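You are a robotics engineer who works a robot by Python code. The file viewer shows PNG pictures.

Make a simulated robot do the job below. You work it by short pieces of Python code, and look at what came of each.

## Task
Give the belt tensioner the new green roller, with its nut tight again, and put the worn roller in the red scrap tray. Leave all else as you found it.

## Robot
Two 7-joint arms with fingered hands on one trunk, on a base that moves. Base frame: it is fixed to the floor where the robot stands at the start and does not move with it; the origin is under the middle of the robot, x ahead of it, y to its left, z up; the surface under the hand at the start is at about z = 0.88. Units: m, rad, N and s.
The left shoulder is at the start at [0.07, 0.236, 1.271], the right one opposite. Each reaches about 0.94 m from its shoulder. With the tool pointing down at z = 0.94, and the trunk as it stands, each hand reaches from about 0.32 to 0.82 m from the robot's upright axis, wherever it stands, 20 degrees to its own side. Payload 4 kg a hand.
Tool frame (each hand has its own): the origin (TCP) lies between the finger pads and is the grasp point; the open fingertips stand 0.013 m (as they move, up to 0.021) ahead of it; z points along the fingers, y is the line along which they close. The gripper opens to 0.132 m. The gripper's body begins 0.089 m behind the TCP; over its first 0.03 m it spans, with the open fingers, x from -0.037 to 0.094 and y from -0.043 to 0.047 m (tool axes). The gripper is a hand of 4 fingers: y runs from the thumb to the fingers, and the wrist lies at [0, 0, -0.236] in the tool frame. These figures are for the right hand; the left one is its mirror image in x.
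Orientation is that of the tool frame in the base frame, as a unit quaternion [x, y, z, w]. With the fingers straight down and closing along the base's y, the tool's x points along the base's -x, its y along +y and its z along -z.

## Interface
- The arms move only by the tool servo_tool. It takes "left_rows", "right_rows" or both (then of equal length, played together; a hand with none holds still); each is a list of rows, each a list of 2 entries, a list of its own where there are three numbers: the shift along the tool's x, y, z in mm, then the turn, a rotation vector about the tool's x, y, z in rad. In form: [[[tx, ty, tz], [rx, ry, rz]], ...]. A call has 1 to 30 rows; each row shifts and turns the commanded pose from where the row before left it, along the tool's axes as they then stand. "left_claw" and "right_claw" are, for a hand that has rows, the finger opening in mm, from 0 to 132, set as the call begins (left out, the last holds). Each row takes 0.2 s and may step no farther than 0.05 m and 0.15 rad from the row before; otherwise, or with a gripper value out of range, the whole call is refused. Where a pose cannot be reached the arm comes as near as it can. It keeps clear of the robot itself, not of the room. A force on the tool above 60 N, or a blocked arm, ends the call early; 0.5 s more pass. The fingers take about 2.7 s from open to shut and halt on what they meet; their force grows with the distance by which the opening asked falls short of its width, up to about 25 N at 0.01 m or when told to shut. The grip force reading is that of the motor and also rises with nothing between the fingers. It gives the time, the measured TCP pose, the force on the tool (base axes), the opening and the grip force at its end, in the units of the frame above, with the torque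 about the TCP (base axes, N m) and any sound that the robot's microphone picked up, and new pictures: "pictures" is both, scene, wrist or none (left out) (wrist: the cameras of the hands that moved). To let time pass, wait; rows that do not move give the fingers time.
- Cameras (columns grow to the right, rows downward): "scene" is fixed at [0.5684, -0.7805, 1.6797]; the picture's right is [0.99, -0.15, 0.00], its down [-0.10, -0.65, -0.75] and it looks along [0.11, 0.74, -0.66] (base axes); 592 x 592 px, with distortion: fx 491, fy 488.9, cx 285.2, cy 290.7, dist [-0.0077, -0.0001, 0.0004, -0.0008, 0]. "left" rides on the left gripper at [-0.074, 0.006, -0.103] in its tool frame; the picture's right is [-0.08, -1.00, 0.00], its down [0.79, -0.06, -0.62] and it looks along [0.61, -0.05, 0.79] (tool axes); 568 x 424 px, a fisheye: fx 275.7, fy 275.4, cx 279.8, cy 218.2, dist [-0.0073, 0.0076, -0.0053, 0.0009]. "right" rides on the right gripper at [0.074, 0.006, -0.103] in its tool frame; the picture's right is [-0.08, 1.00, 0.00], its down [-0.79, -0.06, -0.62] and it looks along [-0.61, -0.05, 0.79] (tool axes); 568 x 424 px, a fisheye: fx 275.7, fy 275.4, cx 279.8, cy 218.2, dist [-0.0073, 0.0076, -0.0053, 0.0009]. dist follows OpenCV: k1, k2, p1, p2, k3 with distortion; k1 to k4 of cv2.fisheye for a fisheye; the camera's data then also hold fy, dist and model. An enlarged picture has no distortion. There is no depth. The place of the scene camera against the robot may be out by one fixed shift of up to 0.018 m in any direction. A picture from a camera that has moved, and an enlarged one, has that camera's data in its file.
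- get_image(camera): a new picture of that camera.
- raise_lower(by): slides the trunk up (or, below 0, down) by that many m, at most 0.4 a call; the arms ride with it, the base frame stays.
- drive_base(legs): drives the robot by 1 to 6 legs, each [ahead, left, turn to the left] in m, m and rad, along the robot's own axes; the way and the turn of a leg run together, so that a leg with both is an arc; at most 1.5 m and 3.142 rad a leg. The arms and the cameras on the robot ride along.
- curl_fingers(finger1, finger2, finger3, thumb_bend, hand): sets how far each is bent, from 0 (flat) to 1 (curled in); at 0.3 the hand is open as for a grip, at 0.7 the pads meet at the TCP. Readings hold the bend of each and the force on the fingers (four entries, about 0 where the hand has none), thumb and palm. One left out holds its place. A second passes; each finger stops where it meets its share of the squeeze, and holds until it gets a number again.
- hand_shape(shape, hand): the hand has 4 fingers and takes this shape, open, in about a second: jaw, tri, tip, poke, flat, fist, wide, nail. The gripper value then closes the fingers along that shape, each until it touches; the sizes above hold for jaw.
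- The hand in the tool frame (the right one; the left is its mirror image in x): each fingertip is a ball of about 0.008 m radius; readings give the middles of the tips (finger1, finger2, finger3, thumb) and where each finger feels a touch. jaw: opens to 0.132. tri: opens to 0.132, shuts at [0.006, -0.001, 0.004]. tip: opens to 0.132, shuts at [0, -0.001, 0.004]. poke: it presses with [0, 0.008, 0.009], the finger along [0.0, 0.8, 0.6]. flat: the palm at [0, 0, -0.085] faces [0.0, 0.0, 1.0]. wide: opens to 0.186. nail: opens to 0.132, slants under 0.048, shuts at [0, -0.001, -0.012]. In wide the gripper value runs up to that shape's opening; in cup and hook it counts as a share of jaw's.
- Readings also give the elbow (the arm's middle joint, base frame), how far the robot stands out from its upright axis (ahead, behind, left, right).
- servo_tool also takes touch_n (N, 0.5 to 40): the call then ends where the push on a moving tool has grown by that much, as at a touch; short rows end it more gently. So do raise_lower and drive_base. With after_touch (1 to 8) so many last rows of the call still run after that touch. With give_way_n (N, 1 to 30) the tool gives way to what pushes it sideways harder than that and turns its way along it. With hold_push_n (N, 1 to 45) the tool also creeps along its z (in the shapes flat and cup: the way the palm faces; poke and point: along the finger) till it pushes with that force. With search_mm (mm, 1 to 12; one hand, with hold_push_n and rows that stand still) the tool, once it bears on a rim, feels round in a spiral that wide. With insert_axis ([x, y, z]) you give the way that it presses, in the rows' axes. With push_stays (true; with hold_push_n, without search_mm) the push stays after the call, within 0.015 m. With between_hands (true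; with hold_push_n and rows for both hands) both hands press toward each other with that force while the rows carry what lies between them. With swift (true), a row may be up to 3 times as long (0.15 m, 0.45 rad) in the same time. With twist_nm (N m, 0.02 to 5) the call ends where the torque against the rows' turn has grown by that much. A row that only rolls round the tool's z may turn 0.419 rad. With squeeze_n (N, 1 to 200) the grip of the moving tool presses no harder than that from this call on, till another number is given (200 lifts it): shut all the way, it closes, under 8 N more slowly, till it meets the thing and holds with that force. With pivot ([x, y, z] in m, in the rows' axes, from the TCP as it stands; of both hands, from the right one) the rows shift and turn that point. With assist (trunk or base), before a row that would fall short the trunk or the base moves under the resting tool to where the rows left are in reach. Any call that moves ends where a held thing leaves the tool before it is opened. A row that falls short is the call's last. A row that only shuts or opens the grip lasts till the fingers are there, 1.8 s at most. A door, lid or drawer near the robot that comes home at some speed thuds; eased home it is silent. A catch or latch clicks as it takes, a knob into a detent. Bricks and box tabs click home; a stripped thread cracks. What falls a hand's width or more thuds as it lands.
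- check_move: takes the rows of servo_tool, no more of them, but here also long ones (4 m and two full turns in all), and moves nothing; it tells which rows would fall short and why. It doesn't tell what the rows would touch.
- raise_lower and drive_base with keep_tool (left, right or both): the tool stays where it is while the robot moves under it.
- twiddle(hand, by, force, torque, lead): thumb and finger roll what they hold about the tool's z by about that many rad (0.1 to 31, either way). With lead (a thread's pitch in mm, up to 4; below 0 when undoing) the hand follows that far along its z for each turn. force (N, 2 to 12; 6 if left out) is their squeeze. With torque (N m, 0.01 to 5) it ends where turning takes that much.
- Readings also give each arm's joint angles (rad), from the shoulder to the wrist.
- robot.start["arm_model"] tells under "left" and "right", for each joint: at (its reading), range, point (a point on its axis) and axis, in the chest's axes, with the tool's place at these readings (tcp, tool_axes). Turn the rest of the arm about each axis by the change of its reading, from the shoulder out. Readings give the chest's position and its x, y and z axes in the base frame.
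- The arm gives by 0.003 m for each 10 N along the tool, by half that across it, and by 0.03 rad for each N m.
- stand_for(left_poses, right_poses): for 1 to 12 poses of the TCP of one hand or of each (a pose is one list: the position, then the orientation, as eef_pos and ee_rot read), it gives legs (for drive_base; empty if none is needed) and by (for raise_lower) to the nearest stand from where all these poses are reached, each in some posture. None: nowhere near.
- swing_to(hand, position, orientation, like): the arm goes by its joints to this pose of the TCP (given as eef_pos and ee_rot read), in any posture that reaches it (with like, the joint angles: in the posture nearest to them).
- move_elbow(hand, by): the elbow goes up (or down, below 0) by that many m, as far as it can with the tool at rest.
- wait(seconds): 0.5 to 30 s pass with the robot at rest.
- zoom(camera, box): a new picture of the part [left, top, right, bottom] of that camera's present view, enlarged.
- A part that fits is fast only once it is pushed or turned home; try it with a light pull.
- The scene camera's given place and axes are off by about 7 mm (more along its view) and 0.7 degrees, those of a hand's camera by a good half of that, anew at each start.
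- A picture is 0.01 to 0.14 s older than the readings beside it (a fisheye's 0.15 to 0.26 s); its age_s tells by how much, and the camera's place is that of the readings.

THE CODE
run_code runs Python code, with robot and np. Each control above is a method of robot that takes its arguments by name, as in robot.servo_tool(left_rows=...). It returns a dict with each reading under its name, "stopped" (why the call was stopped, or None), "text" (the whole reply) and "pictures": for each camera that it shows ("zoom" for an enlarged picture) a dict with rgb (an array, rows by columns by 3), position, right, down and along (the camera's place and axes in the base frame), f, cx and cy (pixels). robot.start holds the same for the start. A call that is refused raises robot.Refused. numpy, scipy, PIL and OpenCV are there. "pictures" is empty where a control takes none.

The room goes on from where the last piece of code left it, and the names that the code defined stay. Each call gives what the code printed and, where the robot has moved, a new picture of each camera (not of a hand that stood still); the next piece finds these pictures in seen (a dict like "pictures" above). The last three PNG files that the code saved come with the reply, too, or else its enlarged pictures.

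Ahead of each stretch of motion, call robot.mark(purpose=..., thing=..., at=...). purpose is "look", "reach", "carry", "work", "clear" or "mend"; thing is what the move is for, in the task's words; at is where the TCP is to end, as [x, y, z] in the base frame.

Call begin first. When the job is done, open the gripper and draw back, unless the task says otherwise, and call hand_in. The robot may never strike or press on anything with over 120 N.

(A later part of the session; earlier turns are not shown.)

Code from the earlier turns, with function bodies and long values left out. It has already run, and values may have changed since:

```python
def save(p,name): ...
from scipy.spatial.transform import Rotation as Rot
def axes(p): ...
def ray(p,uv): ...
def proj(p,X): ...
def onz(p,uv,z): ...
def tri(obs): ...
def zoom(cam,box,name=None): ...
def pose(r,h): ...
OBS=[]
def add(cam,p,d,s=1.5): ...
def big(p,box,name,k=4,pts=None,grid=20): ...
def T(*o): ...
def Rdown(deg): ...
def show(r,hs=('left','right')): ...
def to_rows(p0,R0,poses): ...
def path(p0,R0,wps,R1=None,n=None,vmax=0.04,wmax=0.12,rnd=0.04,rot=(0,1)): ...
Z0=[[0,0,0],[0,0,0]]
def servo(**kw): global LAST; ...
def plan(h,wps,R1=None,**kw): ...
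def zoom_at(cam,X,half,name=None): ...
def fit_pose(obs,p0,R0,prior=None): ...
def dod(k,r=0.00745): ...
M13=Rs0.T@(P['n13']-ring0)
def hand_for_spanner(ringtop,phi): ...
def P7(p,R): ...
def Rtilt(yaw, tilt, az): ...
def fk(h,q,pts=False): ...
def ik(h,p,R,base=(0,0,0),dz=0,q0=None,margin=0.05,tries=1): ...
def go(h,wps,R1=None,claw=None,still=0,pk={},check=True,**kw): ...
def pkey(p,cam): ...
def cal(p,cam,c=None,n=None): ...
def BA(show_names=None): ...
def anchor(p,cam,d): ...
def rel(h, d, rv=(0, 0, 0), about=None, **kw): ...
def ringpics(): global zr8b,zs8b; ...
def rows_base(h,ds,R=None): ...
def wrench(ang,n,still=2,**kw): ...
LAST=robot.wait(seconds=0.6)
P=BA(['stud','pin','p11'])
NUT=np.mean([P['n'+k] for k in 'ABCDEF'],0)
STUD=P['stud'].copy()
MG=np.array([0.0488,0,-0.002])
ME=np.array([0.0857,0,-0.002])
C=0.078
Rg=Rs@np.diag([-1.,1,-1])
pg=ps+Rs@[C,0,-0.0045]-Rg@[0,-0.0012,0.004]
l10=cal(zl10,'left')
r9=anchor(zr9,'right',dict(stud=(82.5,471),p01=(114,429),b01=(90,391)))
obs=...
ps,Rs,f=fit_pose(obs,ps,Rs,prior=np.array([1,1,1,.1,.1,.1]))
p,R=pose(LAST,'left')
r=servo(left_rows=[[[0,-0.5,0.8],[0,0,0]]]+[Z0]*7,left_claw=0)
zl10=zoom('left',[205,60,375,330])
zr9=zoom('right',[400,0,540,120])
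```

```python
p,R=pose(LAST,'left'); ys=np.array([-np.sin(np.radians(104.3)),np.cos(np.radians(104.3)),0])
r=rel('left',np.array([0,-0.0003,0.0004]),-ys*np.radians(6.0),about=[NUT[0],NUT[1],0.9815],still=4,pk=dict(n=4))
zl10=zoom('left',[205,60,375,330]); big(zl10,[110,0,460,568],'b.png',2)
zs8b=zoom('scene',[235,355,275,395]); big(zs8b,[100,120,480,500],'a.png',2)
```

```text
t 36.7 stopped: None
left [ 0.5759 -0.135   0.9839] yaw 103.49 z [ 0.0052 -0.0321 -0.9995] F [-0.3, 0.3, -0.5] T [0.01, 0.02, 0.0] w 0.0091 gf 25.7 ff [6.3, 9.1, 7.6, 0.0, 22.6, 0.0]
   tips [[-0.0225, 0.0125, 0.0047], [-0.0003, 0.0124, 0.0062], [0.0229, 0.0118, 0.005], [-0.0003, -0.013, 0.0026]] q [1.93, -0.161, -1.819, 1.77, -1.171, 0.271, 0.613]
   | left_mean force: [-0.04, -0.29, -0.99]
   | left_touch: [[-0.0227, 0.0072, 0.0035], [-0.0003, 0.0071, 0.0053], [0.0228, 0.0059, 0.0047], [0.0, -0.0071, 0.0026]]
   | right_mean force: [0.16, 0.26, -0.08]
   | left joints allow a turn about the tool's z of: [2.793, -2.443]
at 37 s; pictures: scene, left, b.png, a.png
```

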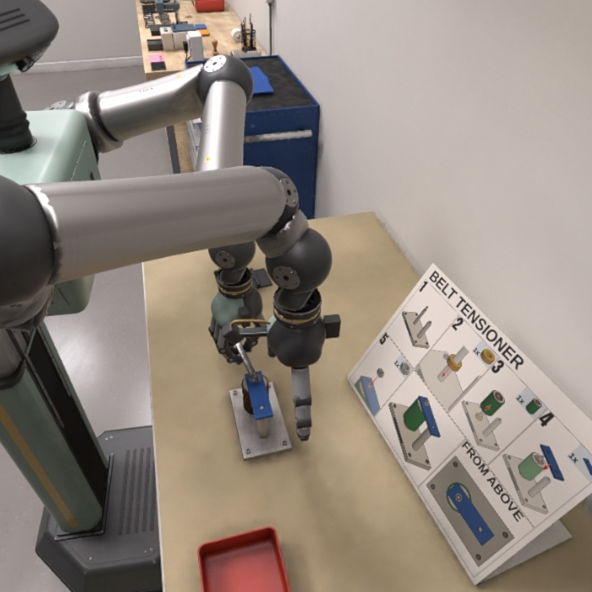

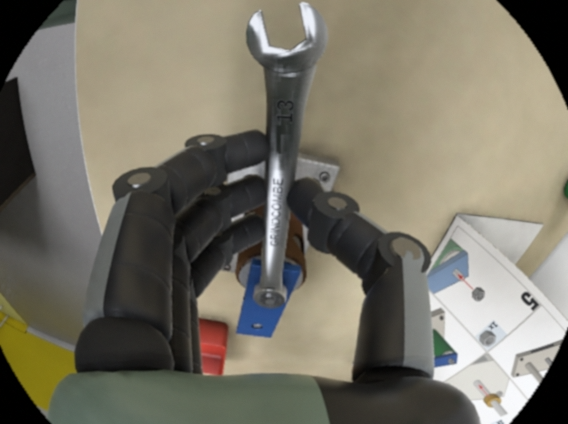

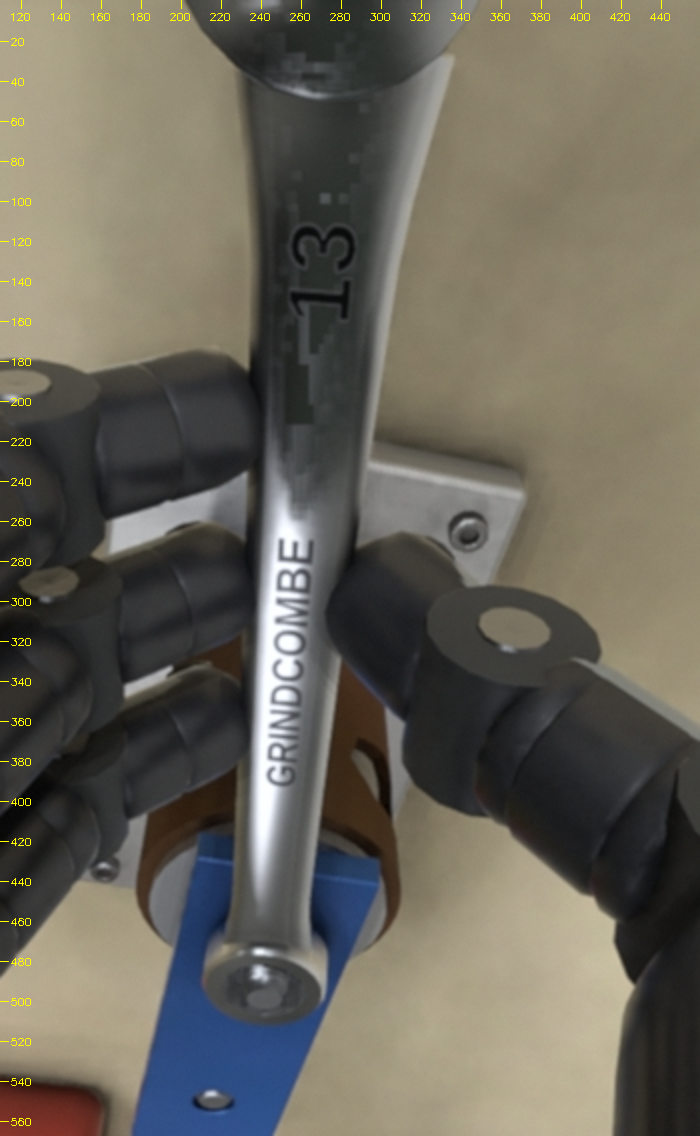

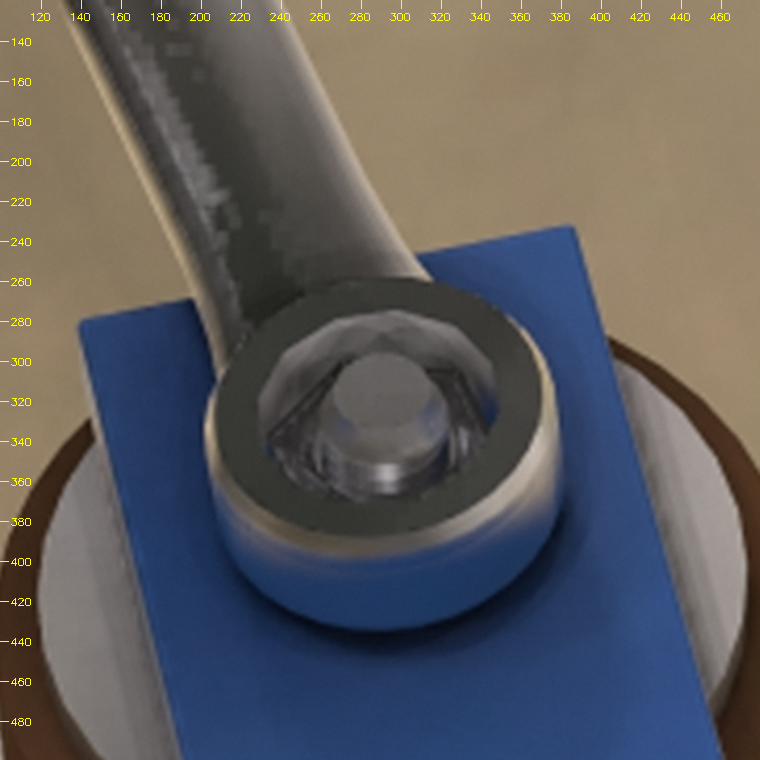

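```python
xs=np.array([np.cos(np.radians(104.3)),np.sin(np.radians(104.3)),0])
p,R=pose(LAST,'left'); a=np.array([NUT[0],NUT[1],0.9815]); poses=[]
for f,z in ((0.5,0.0004),(1,0.001),(1,0.002),(1,0.004),(1,0.006),(1,0.009),(1,0.013),(1,0.017)):
    Q=Rot.from_rotvec(xs*np.radians(3.5)*f).as_matrix(); poses.append((a+Q@(p-a)+[0,0,z],Q@R))
r=servo(left_rows=to_rows(p,R,poses)+[Z0]*3,touch_n=2); show(r,('left',))
zr8b=zoom('right',[397,35,463,95]); big(zr8b,[100,120,480,500],'a.png',2)
zs8b=zoom('scene',[235,355,275,395]); big(zs8b,[100,120,480,500],'b.png',2)
```

```text
t 39.1 stopped: None
left [ 0.5766 -0.1363  1.0013] yaw 103.54 z [-0.0534 -0.0419 -0.9977] F [0.2, 0.4, -0.6] T [0.01, -0.01, 0.0] w 0.0091 gf 25.2 ff [6.9, 10.0, 7.2, 0.0, 24.0, 0.0]
   tips [[-0.0225, 0.0125, 0.0047], [0.0004, 0.0125, 0.0059], [0.0229, 0.0118, 0.005], [-0.0003, -0.013, 0.0026]] q [1.939, -0.131, -1.791, 1.745, -1.18, 0.347, 0.572]
   | left_mean force: [-0.1, 0.19, -0.79]
   | left_touch: [[-0.0234, 0.0073, 0.0038], [0.0007, 0.007, 0.0056], [0.0231, 0.0061, 0.0054], [-0.0001, -0.0067, 0.0028]]
   | right_mean force: [-0.05, -0.06, -0.23]
   | left joints allow a turn about the tool's z of: [3.142, -2.443]
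at 39 s; pictures: scene, left, a.png, b.png
```

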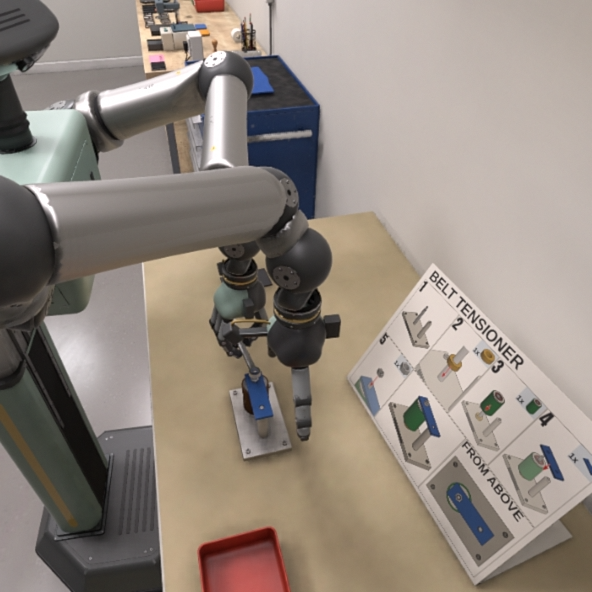

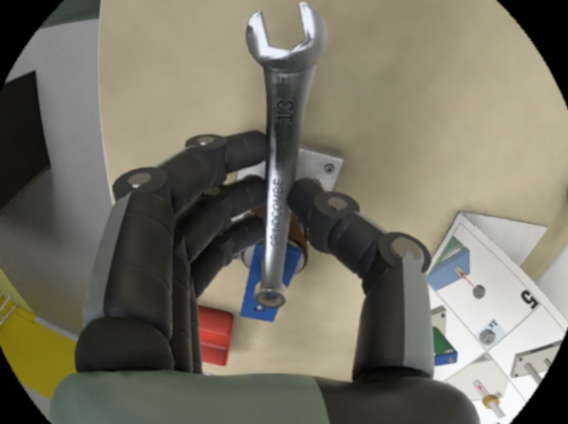

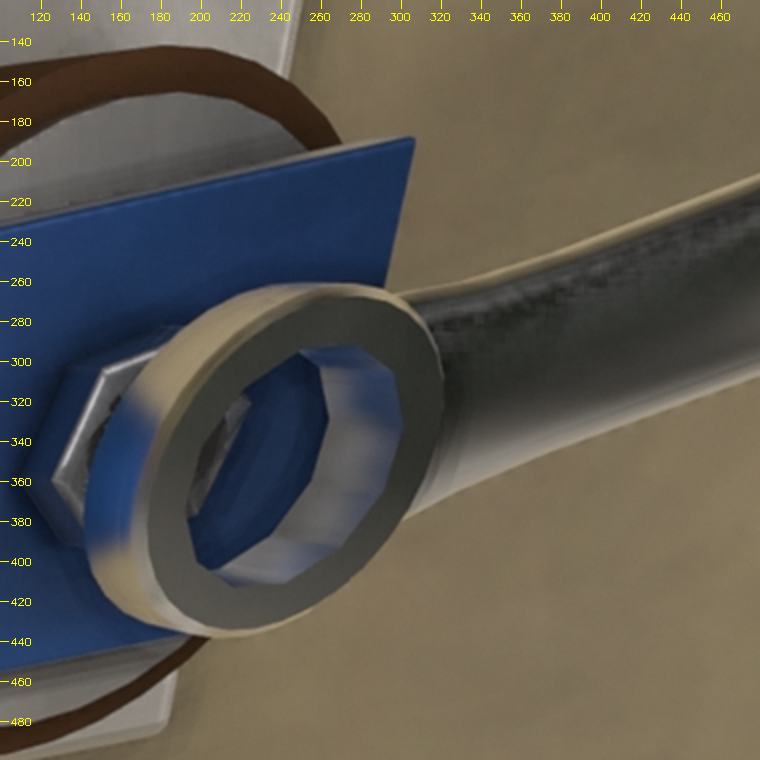

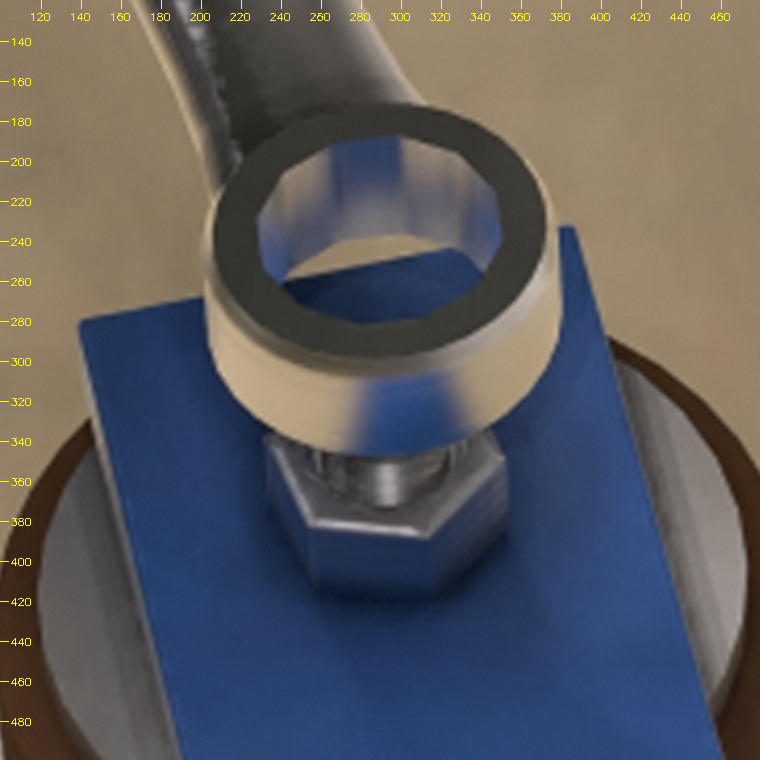

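```python
s8=cal(zs8b,'scene'); r8=anchor(zr8b,'right',dict(p01=(307,188)))
vsn2=[(265,191),(299,187),(329,196),(348,215),(351,238),(338,261),(311,277),(280,281),(251,273),(233,255),(228,230),(240,207)]
vr=[(301,331),(293,364),(270,392),(242,410),(216,413),(198,401),(193,377),(201,345),(222,315),(250,295),(278,292),(296,305)]
p,R=pose(LAST,'left'); print([np.round(proj(r8,np.array([0.595,-0.2107,1.004])+Rot.from_euler('z',104,degrees=True).apply(dod(-k)))) for k in range(2)],[np.round(proj(s8,np.array([0.595,-0.2107,1.004])+Rot.from_euler('z',104,degrees=True).apply(dod(-k)))) for k in range(2)])
zl10=zoom('left',[205,60,375,330]); l10=cal(zl10,'left')
obs=[(r8,dod(-k),np.array(q),1.5) for k,q in enumerate(vr)]+[(s8,dod(-k),np.array(q),1.5) for k,q in enumerate(vsn2)]+[(l10,M13,np.array((271,136)),3),(l10,ME,np.array((258,275)),3),(l10,MG,np.array((250,385)),3),(l10,[0,0,0],np.array((242,492)),3)]
ps,Rs,f=fit_pose(obs,np.array([0.595,-0.2107,1.004]),Rot.from_euler('z',104,degrees=True).as_matrix()); print(ps,Rot.from_matrix(Rs).as_euler('ZYX',degrees=True),np.round(f,1))
sp_t=R.T@(ps-p); sp_R=R.T@Rs; OFF=(p.copy(),R.copy(),ps.copy(),Rs.copy()); print(sp_t)
PARK=np.array([0.55,0.10,1.11]); Rpark=Rot.from_euler('z',7,degrees=True).as_matrix()@R
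robot.mark(purpose='clear',thing='spanner',at=PARK.tolist())
LAST=robot.hand_shape(shape='nail',hand='right'); show(LAST,('right',))
rows=plan('left',[p+[0,0.01,0.05],PARK],Rpark)+[Z0]*3; t=robot.check_move(left_rows=rows)['text']; print(t)
if t.startswith('every'):
    r=servo(left_rows=rows,right_rows=[Z0]*len(rows),right_claw=24); show(r)
```

```text
anchor [ 0.0008  0.001   0.0002 -0.0018  0.0009  0.0021] [0.2 0.3]
[array([300., 331.]), array([289., 363.])] [array([266., 195.]), array([297., 192.])]
[ 0.5954 -0.2104  1.0045] [104.9535   2.8203  -0.6498] [ 0.   1.5 -1.   0.7  0.3  0.8  1.1  0.5  1.3  0.2  1.1 -0.4  0.4 -1.3  0.5 -1.1  0.3 -0.7  0.2 -0.  -0.4  0.1  0.   0.9  1.9  0.8  0.1  0.8 -0.6  0.3 -0.8
  0.  -0.6  0.6 -0.5  0.5  0.3  0.2 -0.3  0.3 -0.4 -0.1 -0.7 -0.6  0.6  0.1  1.4  0.4 -1.9  0.4 -0.3  0.5  0.1  0.7  0.5  1.1]
[ 0.0765 -0.0009 -0.001 ]
t 40.0 stopped: None
right [ 0.6441 -0.3359  1.1104] yaw -0.11 z [ 0.     0.002 -1.   ] F [-0.6, -0.1, 0.3] T [0.03, 0.0, 0.01] w 0.1321 gf 0.1 ff [0.0, 0.0, 0.1, 0.0, 0.0, 0.0]
   tips [[0.0239, 0.0993, -0.0085], [-0.0001, 0.075, 0.0058], [-0.0227, 0.0987, -0.0092], [-0.0002, -0.0757, 0.0039]] q [-0.382, 2.347, 0.471, 2.103, -1.129, 0.574, 1.0]
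   | left_touch: [[-0.0235, 0.0069, 0.0032], [0.0004, 0.0069, 0.0043], [0.0223, 0.006, 0.0044], [0.0, -0.0074, 0.0033]]
every row is in reach
left fingertips at the last pose, as now bent (base frame): [[0.529, 0.117, 1.105], [0.538, 0.096, 1.105], [0.546, 0.075, 1.106], [0.561, 0.105, 1.106]]
t 43.7 stopped: None
left [0.5492 0.1008 1.1096] yaw 110.35 z [-0.0498 -0.0506 -0.9975] F [-0.4, -0.3, -1.6] T [0.01, 0.01, -0.02] w 0.009 gf 25.1 ff [6.8, 10.6, 7.0, 0.0, 24.5, 0.1]
   tips [[-0.0225, 0.0119, 0.0053], [-0.0009, 0.0108, 0.0048], [0.0226, 0.0106, 0.0056], [-0.0003, -0.013, 0.0026]] q [2.279, 0.595, -1.789, 2.358, -1.21, 0.574, 0.6]
right [ 0.6437 -0.3339  1.1125] yaw -0.11 z [ 0.     0.002 -1.   ] F [0.0, -0.2, 0.8] T [-0.01, -0.03, 0.0] w 0.024 gf 0.0 ff [0.1, 0.0, 0.0, 0.1, 0.0, 0.0]
   tips [[0.0232, 0.1034, -0.0115], [-0.0004, 0.0203, -0.0113], [-0.0233, 0.1033, -0.0123], [0.0008, -0.022, -0.0127]] q [-0.379, 2.346, 0.471, 2.107, -1.131, 0.574, 1.002]
   | left_mean force: [-0.09, 0.16, -0.77]
   | left_touch: [[-0.0232, 0.0078, 0.0039], [0.0, 0.0064, 0.006], [0.0229, 0.0068, 0.0047], [0.0001, -0.0066, 0.0042]]
   | right_mean force: [-0.03, -0.12, 0.13]
   | left joints allow a turn about the tool's z of: [3.665, -2.269]
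   | right joints allow a turn about the tool's z of: [1.92, -4.014]
at 44 s; pictures: scene, right, left, 146_zoom.png
```

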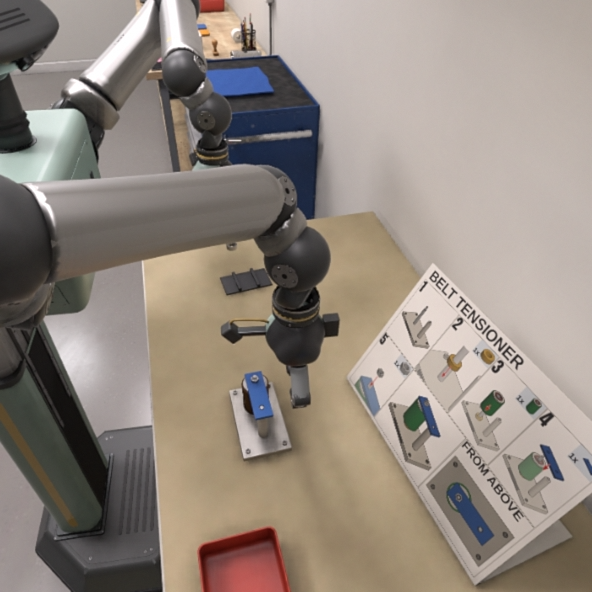

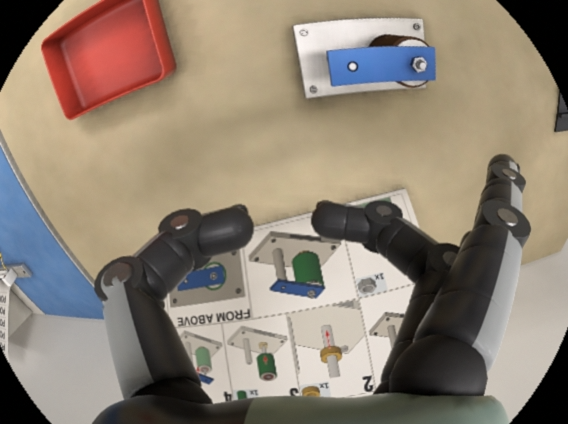

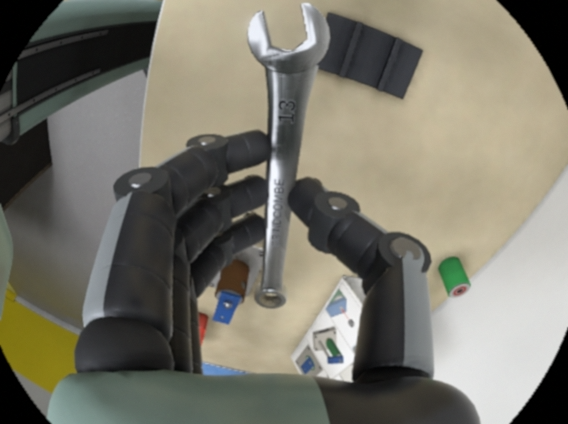

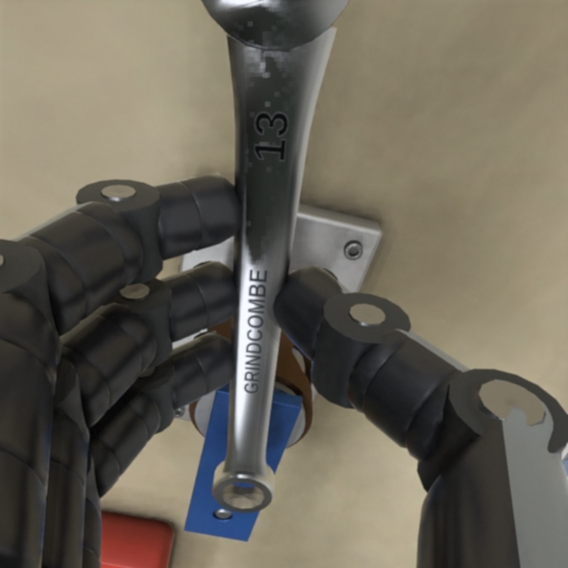

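```python
zr12=zoom('right',[190,170,380,280]); p,R=pose(LAST,'right'); tips=[p+R@t for t in LAST['right_fingertips']]
big(zr12,[40,160,540,420],'a.png',2,pts=[proj(cal(zr12,'right'),t) for t in tips])
zs12=zoom('scene',[275,365,325,415]); big(zs12,[100,100,500,560],'b.png',2,pts=[proj(cal(zs12,'scene'),t) for t in tips])
zl12=zoom('left',[425,245,485,305]); big(zl12,[80,80,500,500],'c.png',2)
```

```text
at 44 s; pictures: a.png, b.png, c.png
```

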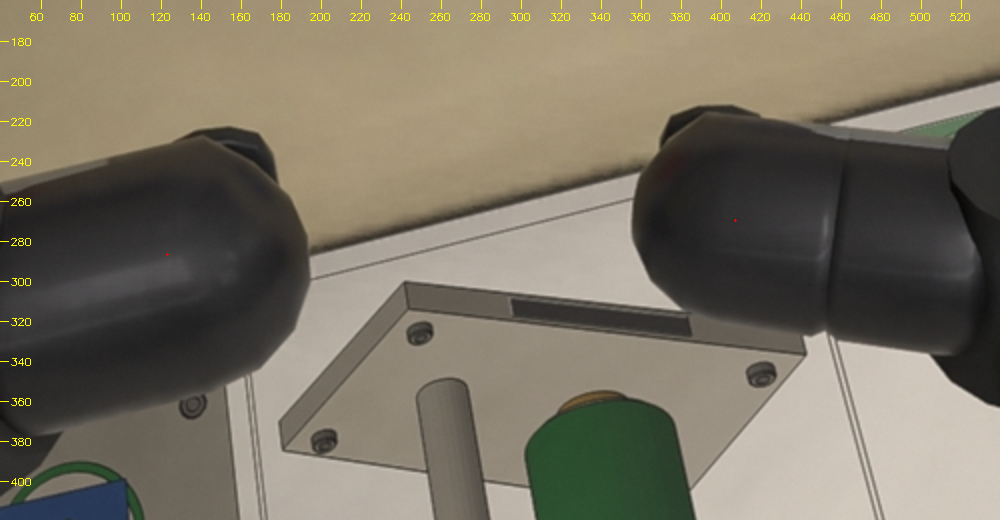

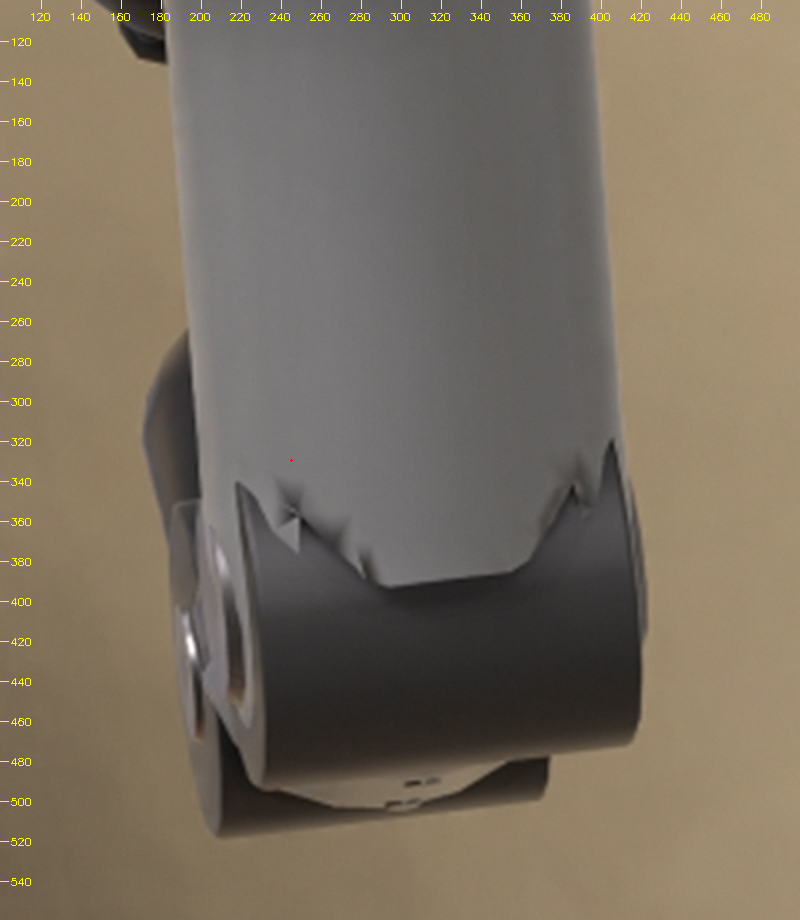

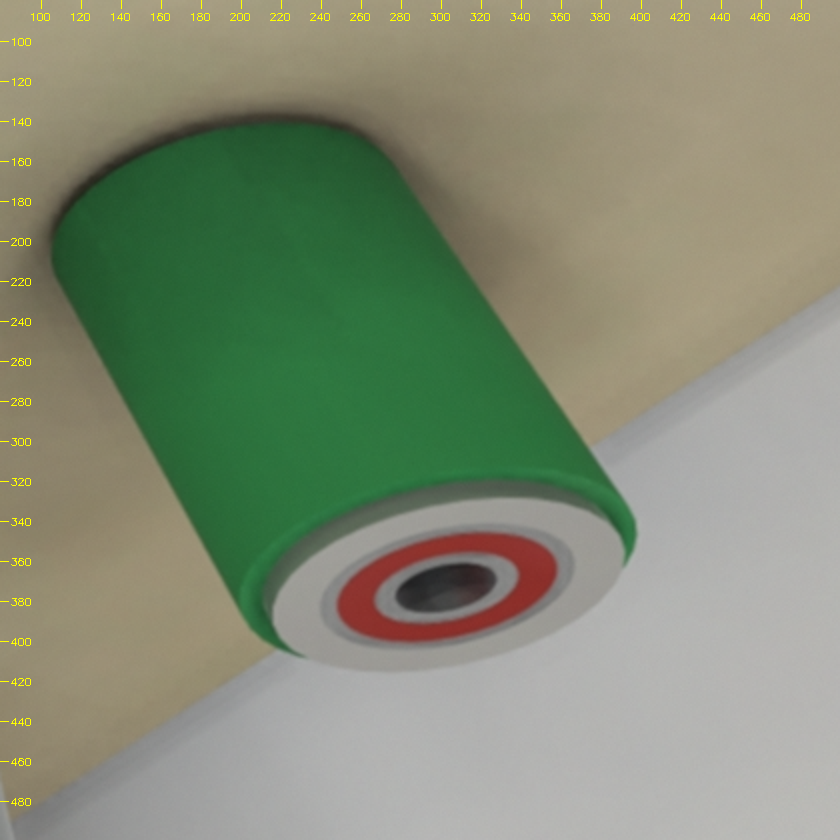

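```python
zs8b=zoom('scene',[235,360,275,400]); big(zs8b,[180,180,400,400],'a.png',4)
for yaw in (-76,-84):
  for z in (1.09,0.975):
    e,q,pts=ik('right',[0.595,-0.211,z],Rdown(yaw),(0.2,0,0),q0=[2.2,0.8,-2.15,2.3,-1.2,0.3,2.7]); print(yaw,z,e,q,pts[3])
e,qh,pts=ik('right',[0.595,-0.211,1.09],Rdown(-76),(0.2,0,0),q0=[2.2,0.8,-2.15,2.3,-1.2,0.3,2.7])
q0=np.array(LAST['right_joint angles'])
for s in np.linspace(0,1,11):
    a,b,pts=fk('right',q0+(qh-q0)*s,True); c=np.array(LAST['chest position']); print(np.round(a+c,2),np.round(b[:,2],2),'cam',np.round(a+c+b@[0.1,0,-0.11],2),'f1',np.round(a+c+b@[0,0.11,-0.01],2),'th',np.round(a+c+b@[0,-0.06,-0.02],2))
```

```text
-76 1.09 1.2255734270289129e-06 [ 2.3667  0.8003 -2.0633  2.2974 -1.2972  0.4725  2.7529] [ 0.4591 -0.4638  1.4493]
-76 0.975 1.3837274394000552e-06 [ 2.115   0.7719 -2.1863  2.3016 -1.1582  0.147   2.7669] [ 0.5031 -0.4578  1.3955]
-84 1.09 1.7091138931981805e-06 [ 2.3625  0.8018 -2.058   2.2971 -1.3013  0.4717  2.892 ] [ 0.4595 -0.4642  1.4484]
-84 0.975 2.256462845193125e-06 [ 2.1105  0.7741 -2.1804  2.3014 -1.163   0.1461  2.9058] [ 0.5032 -0.4583  1.3943]
[ 0.64 -0.33  1.12] [ 0. -0. -1.] cam [ 0.54 -0.33  1.23] f1 [ 0.64 -0.22  1.13] th [ 0.64 -0.39  1.14]
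[ 0.62 -0.39  1.13] [ 0.08  0.08 -0.99] cam [ 0.52 -0.36  1.23] f1 [ 0.66 -0.28  1.15] th [ 0.6  -0.44  1.14]
[ 0.6  -0.41  1.12] [ 0.14  0.21 -0.97] cam [ 0.51 -0.37  1.22] f1 [ 0.67 -0.32  1.15] th [ 0.56 -0.46  1.12]
[ 0.59 -0.39  1.1 ] [ 0.17  0.35 -0.92] cam [ 0.51 -0.35  1.21] f1 [ 0.67 -0.33  1.14] th [ 0.55 -0.43  1.09]
[ 0.6  -0.35  1.08] [ 0.16  0.48 -0.86] cam [ 0.52 -0.32  1.21] f1 [ 0.69 -0.31  1.13] th [ 0.55 -0.38  1.07]
[ 0.6  -0.29  1.07] [ 0.11  0.58 -0.81] cam [ 0.54 -0.28  1.21] f1 [ 0.7  -0.26  1.12] th [ 0.55 -0.32  1.07]
[ 0.6  -0.23  1.07] [ 0.03  0.61 -0.79] cam [ 0.55 -0.23  1.21] f1 [ 0.7  -0.2   1.12] th [ 0.55 -0.26  1.07]
[ 0.6  -0.18  1.08] [-0.05  0.57 -0.82] cam [ 0.56 -0.17  1.22] f1 [ 0.7  -0.15  1.11] th [ 0.55 -0.22  1.08]
[ 0.59 -0.16  1.08] [-0.09  0.44 -0.89] cam [ 0.56 -0.13  1.22] f1 [ 0.69 -0.12  1.1 ] th [ 0.54 -0.2   1.09]
[ 0.59 -0.17  1.08] [-0.08  0.24 -0.97] cam [ 0.56 -0.11  1.21] f1 [ 0.69 -0.13  1.09] th [ 0.54 -0.2   1.1 ]
[ 0.6  -0.21  1.09] [ 0.  0. -1.] cam [ 0.58 -0.11  1.2 ] f1 [ 0.71 -0.18  1.1 ] th [ 0.54 -0.23  1.11]
at 44 s; pictures: a.png
```

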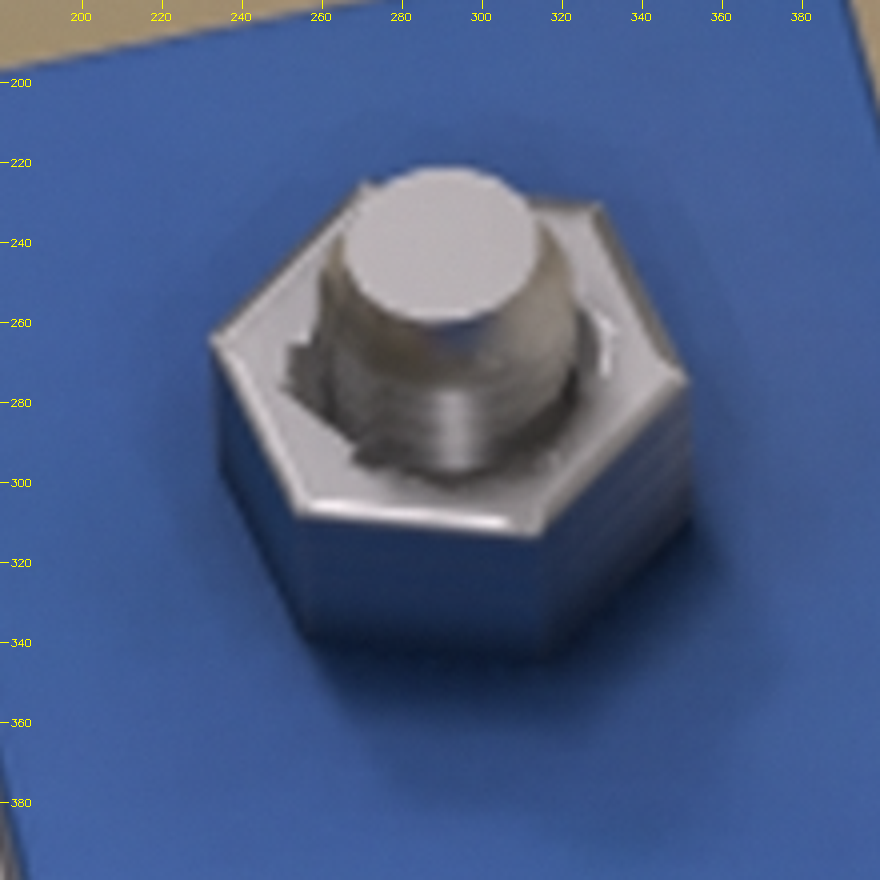

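```python
s8=cal(zs8b,'scene'); cs=np.array([onz(s8,q,0.9838) for q in [(232,264),(253,309),(315,313),(352,275),(330,230),(270,225)]]); print([round(float(np.degrees(np.arctan2(d[1],d[0]))),1) for d in cs-cs.mean(0)])
NY=-75
robot.mark(purpose='reach',thing='nut',at=[float(NUT[0]),float(NUT[1]),0.975])
e,qh,pts=ik('right',[NUT[0],NUT[1],1.075],Rdown(NY),(0.2,0,0),q0=[2.2,0.8,-2.15,2.3,-1.2,0.3,2.7])
LAST=robot.swing_to(hand='right',position=[float(NUT[0]),float(NUT[1]),1.075],orientation=Rot.from_matrix(Rdown(NY)).as_quat().tolist(),like=qh.tolist()); show(LAST)
print(LAST['chest position'])
```

```text
[165.6, -134.9, -73.6, -15.1, 45.4, 105.4]
t 50.0 stopped: None
left [0.5492 0.101  1.1096] yaw 110.35 z [-0.0498 -0.0506 -0.9975] F [-1.2, 0.3, -1.2] T [0.0, 0.0, 0.0] w 0.0081 gf 24.6 ff [6.3, 10.2, 6.4, 0.1, 22.9, 0.1]
   tips [[-0.0232, 0.0116, 0.004], [-0.0009, 0.0108, 0.0048], [0.0226, 0.0106, 0.0056], [-0.0007, -0.0146, 0.0042]] q [2.279, 0.595, -1.789, 2.358, -1.21, 0.574, 0.602]
right [ 0.595  -0.2107  1.0749] yaw -75.05 z [-0.0024 -0.0032 -1.    ] F [0.1, 0.0, -0.3] T [0.02, -0.02, 0.03] w 0.024 gf 0.1 ff [0.0, 0.0, 0.0, 0.0, 0.0, 0.1]
   tips [[0.0232, 0.1034, -0.0115], [-0.0004, 0.0203, -0.0113], [-0.0233, 0.1033, -0.0123], [0.0008, -0.022, -0.0127]] q [2.342, 0.799, -2.066, 2.334, -1.278, 0.431, 2.775]
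   | left_touch: [[-0.0221, 0.006, 0.0037], [0.0006, 0.0054, 0.0051], [0.0238, 0.0046, 0.0052], [0.0004, -0.0075, 0.003]]
[0.2044, 0.0004, 1.2742]
at 50 s; pictures: scene, right
```

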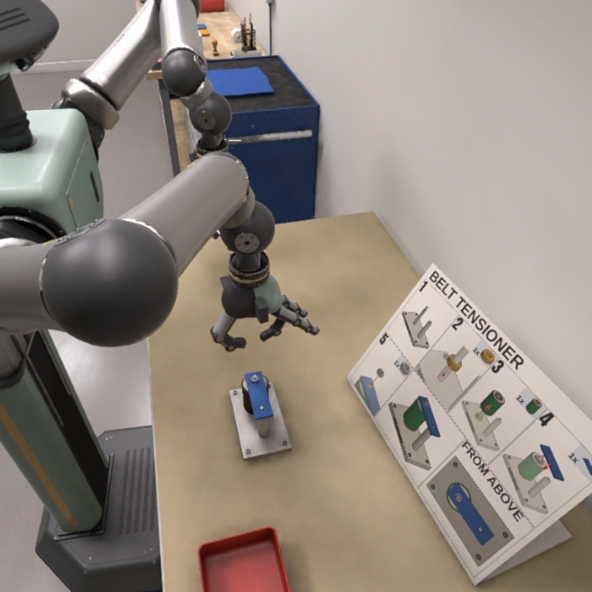

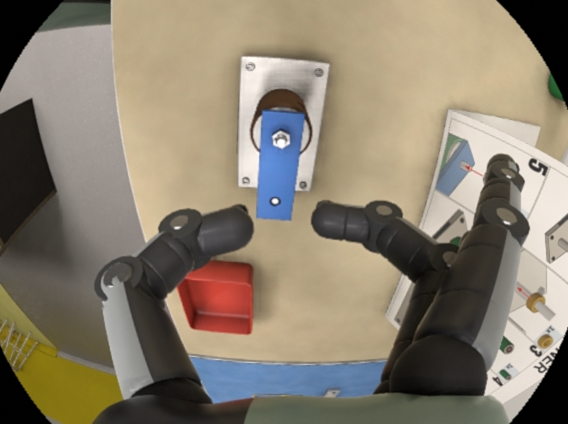

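```python
zr13=zoom('right',[200,50,365,230]); big(zr13,[120,0,460,568],'a.png',2,pts=[proj(cal(zr13,'right'),P[k]) for k in ('stud','pin','b00','b10','b01','p00','p10','p01','p11')])
zs13=zoom('scene',[205,310,295,400]); p,R=pose(LAST,'right'); tips=[p+R@t for t in LAST['right_fingertips']]
big(zs13,[0,50,592,530],'b.png',2,pts=[proj(cal(zs13,'scene'),t) for t in tips]+[proj(cal(zs13,'scene'),STUD)])
zl10=zoom('left',[205,60,375,330]); big(zl10,[110,0,460,568],'c.png',2)
```

```text
at 50 s; pictures: a.png, b.png, c.png
```

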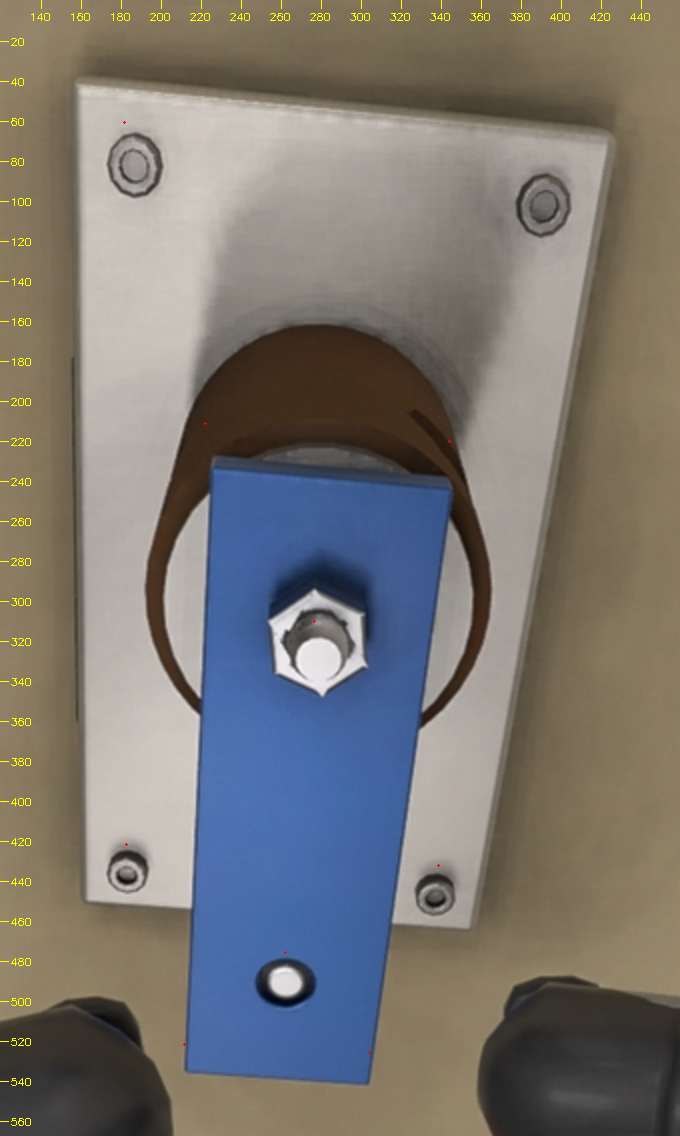

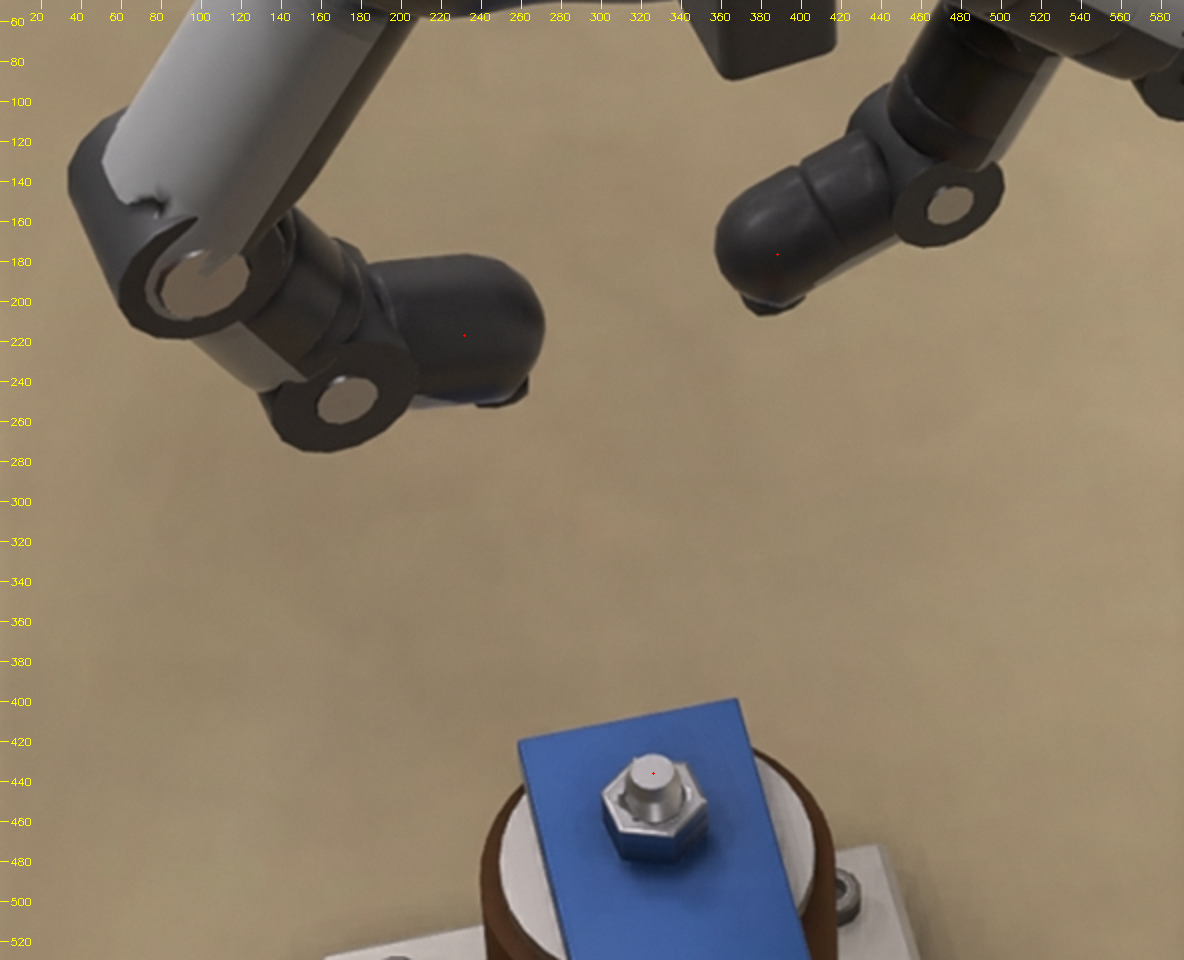

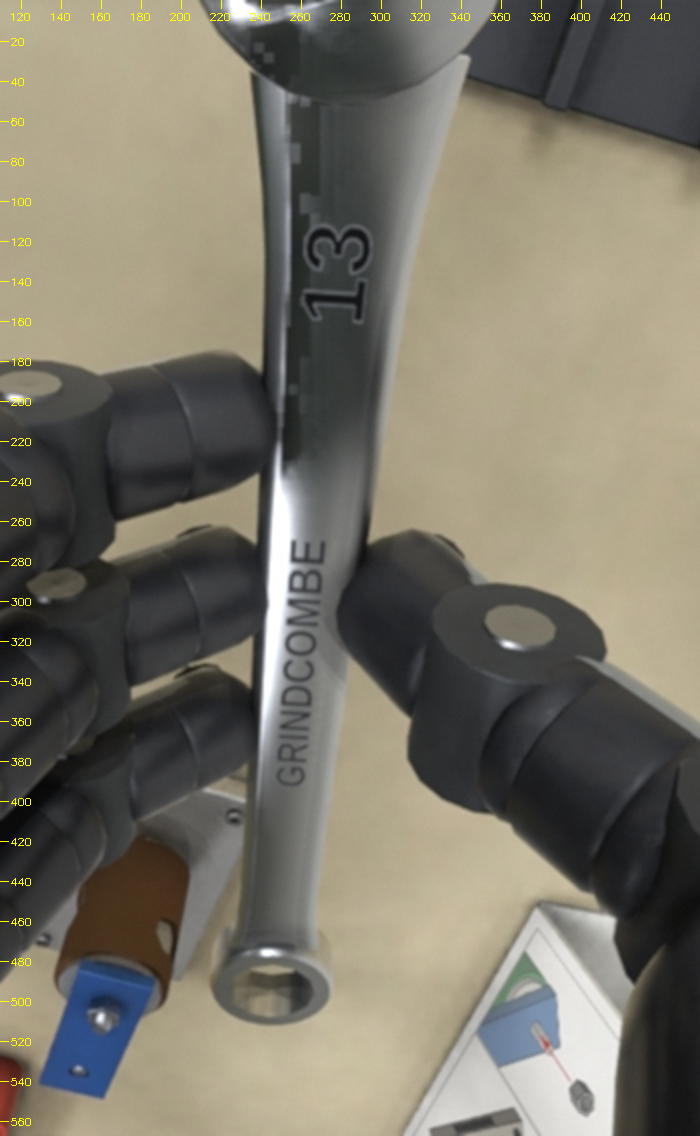

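```python
Rn=Rdown(NY); tgt=np.array([NUT[0],NUT[1],0.986])-Rn@[0,-0.0005,0]
r=go('right',[tgt],Rn,still=4,pk=dict(vmax=0.022))
def pinchpics(X=None):
    global zr13,zs13,zl13,tips
    X=[STUD] if X is None else X
    p,R=pose(LAST,'right'); tips=[p+R@t for t in LAST['right_fingertips']]
    zr13=zoom('right',[225,160,345,270]); big(zr13,[40,100,540,480],'a.png',2,pts=[proj(cal(zr13,'right'),t) for t in tips+X])
    zs13=zoom_at('scene',p+[0,0,0.008],25); big(zs13,[40,100,560,480],'b.png',2,pts=[proj(cal(zs13,'scene'),t) for t in tips+X])
    zl13=zoom_at('left',p+[0,0,0.008],22); big(zl13,[40,100,540,480],'c.png',2,pts=[proj(cal(zl13,'left'),t) for t in tips+X])
pinchpics([STUD,P['pin'],P['p01'],P['p11']])
```

```text
t 52.2 stopped: None
right [ 0.5966 -0.21    0.9868] yaw -75.05 z [ 0.0037  0.0048 -1.    ] F [0.1, 0.3, 0.6] T [-0.01, -0.03, 0.02] w 0.024 gf 0.0 ff [0.1, 0.0, 0.0, 0.0, 0.0, 0.0]
   tips [[0.0232, 0.1034, -0.0115], [-0.0004, 0.0203, -0.0113], [-0.0233, 0.1033, -0.0123], [0.0008, -0.022, -0.0127]] q [2.154, 0.777, -2.178, 2.339, -1.162, 0.166, 2.782]
   | left_mean force: [0.33, 0.13, -0.63]
   | left_touch: [[-0.0236, 0.0058, 0.0042], [0.0005, 0.0051, 0.0051], [0.0234, 0.0052, 0.0047], [-0.0008, -0.0082, 0.0037]]
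   | right_mean force: [-0.1, -0.23, 0.11]
   | right joints allow a turn about the tool's z of: [0.175, -5.76]
at 52 s; pictures: scene, right, a.png, b.png, c.png
```

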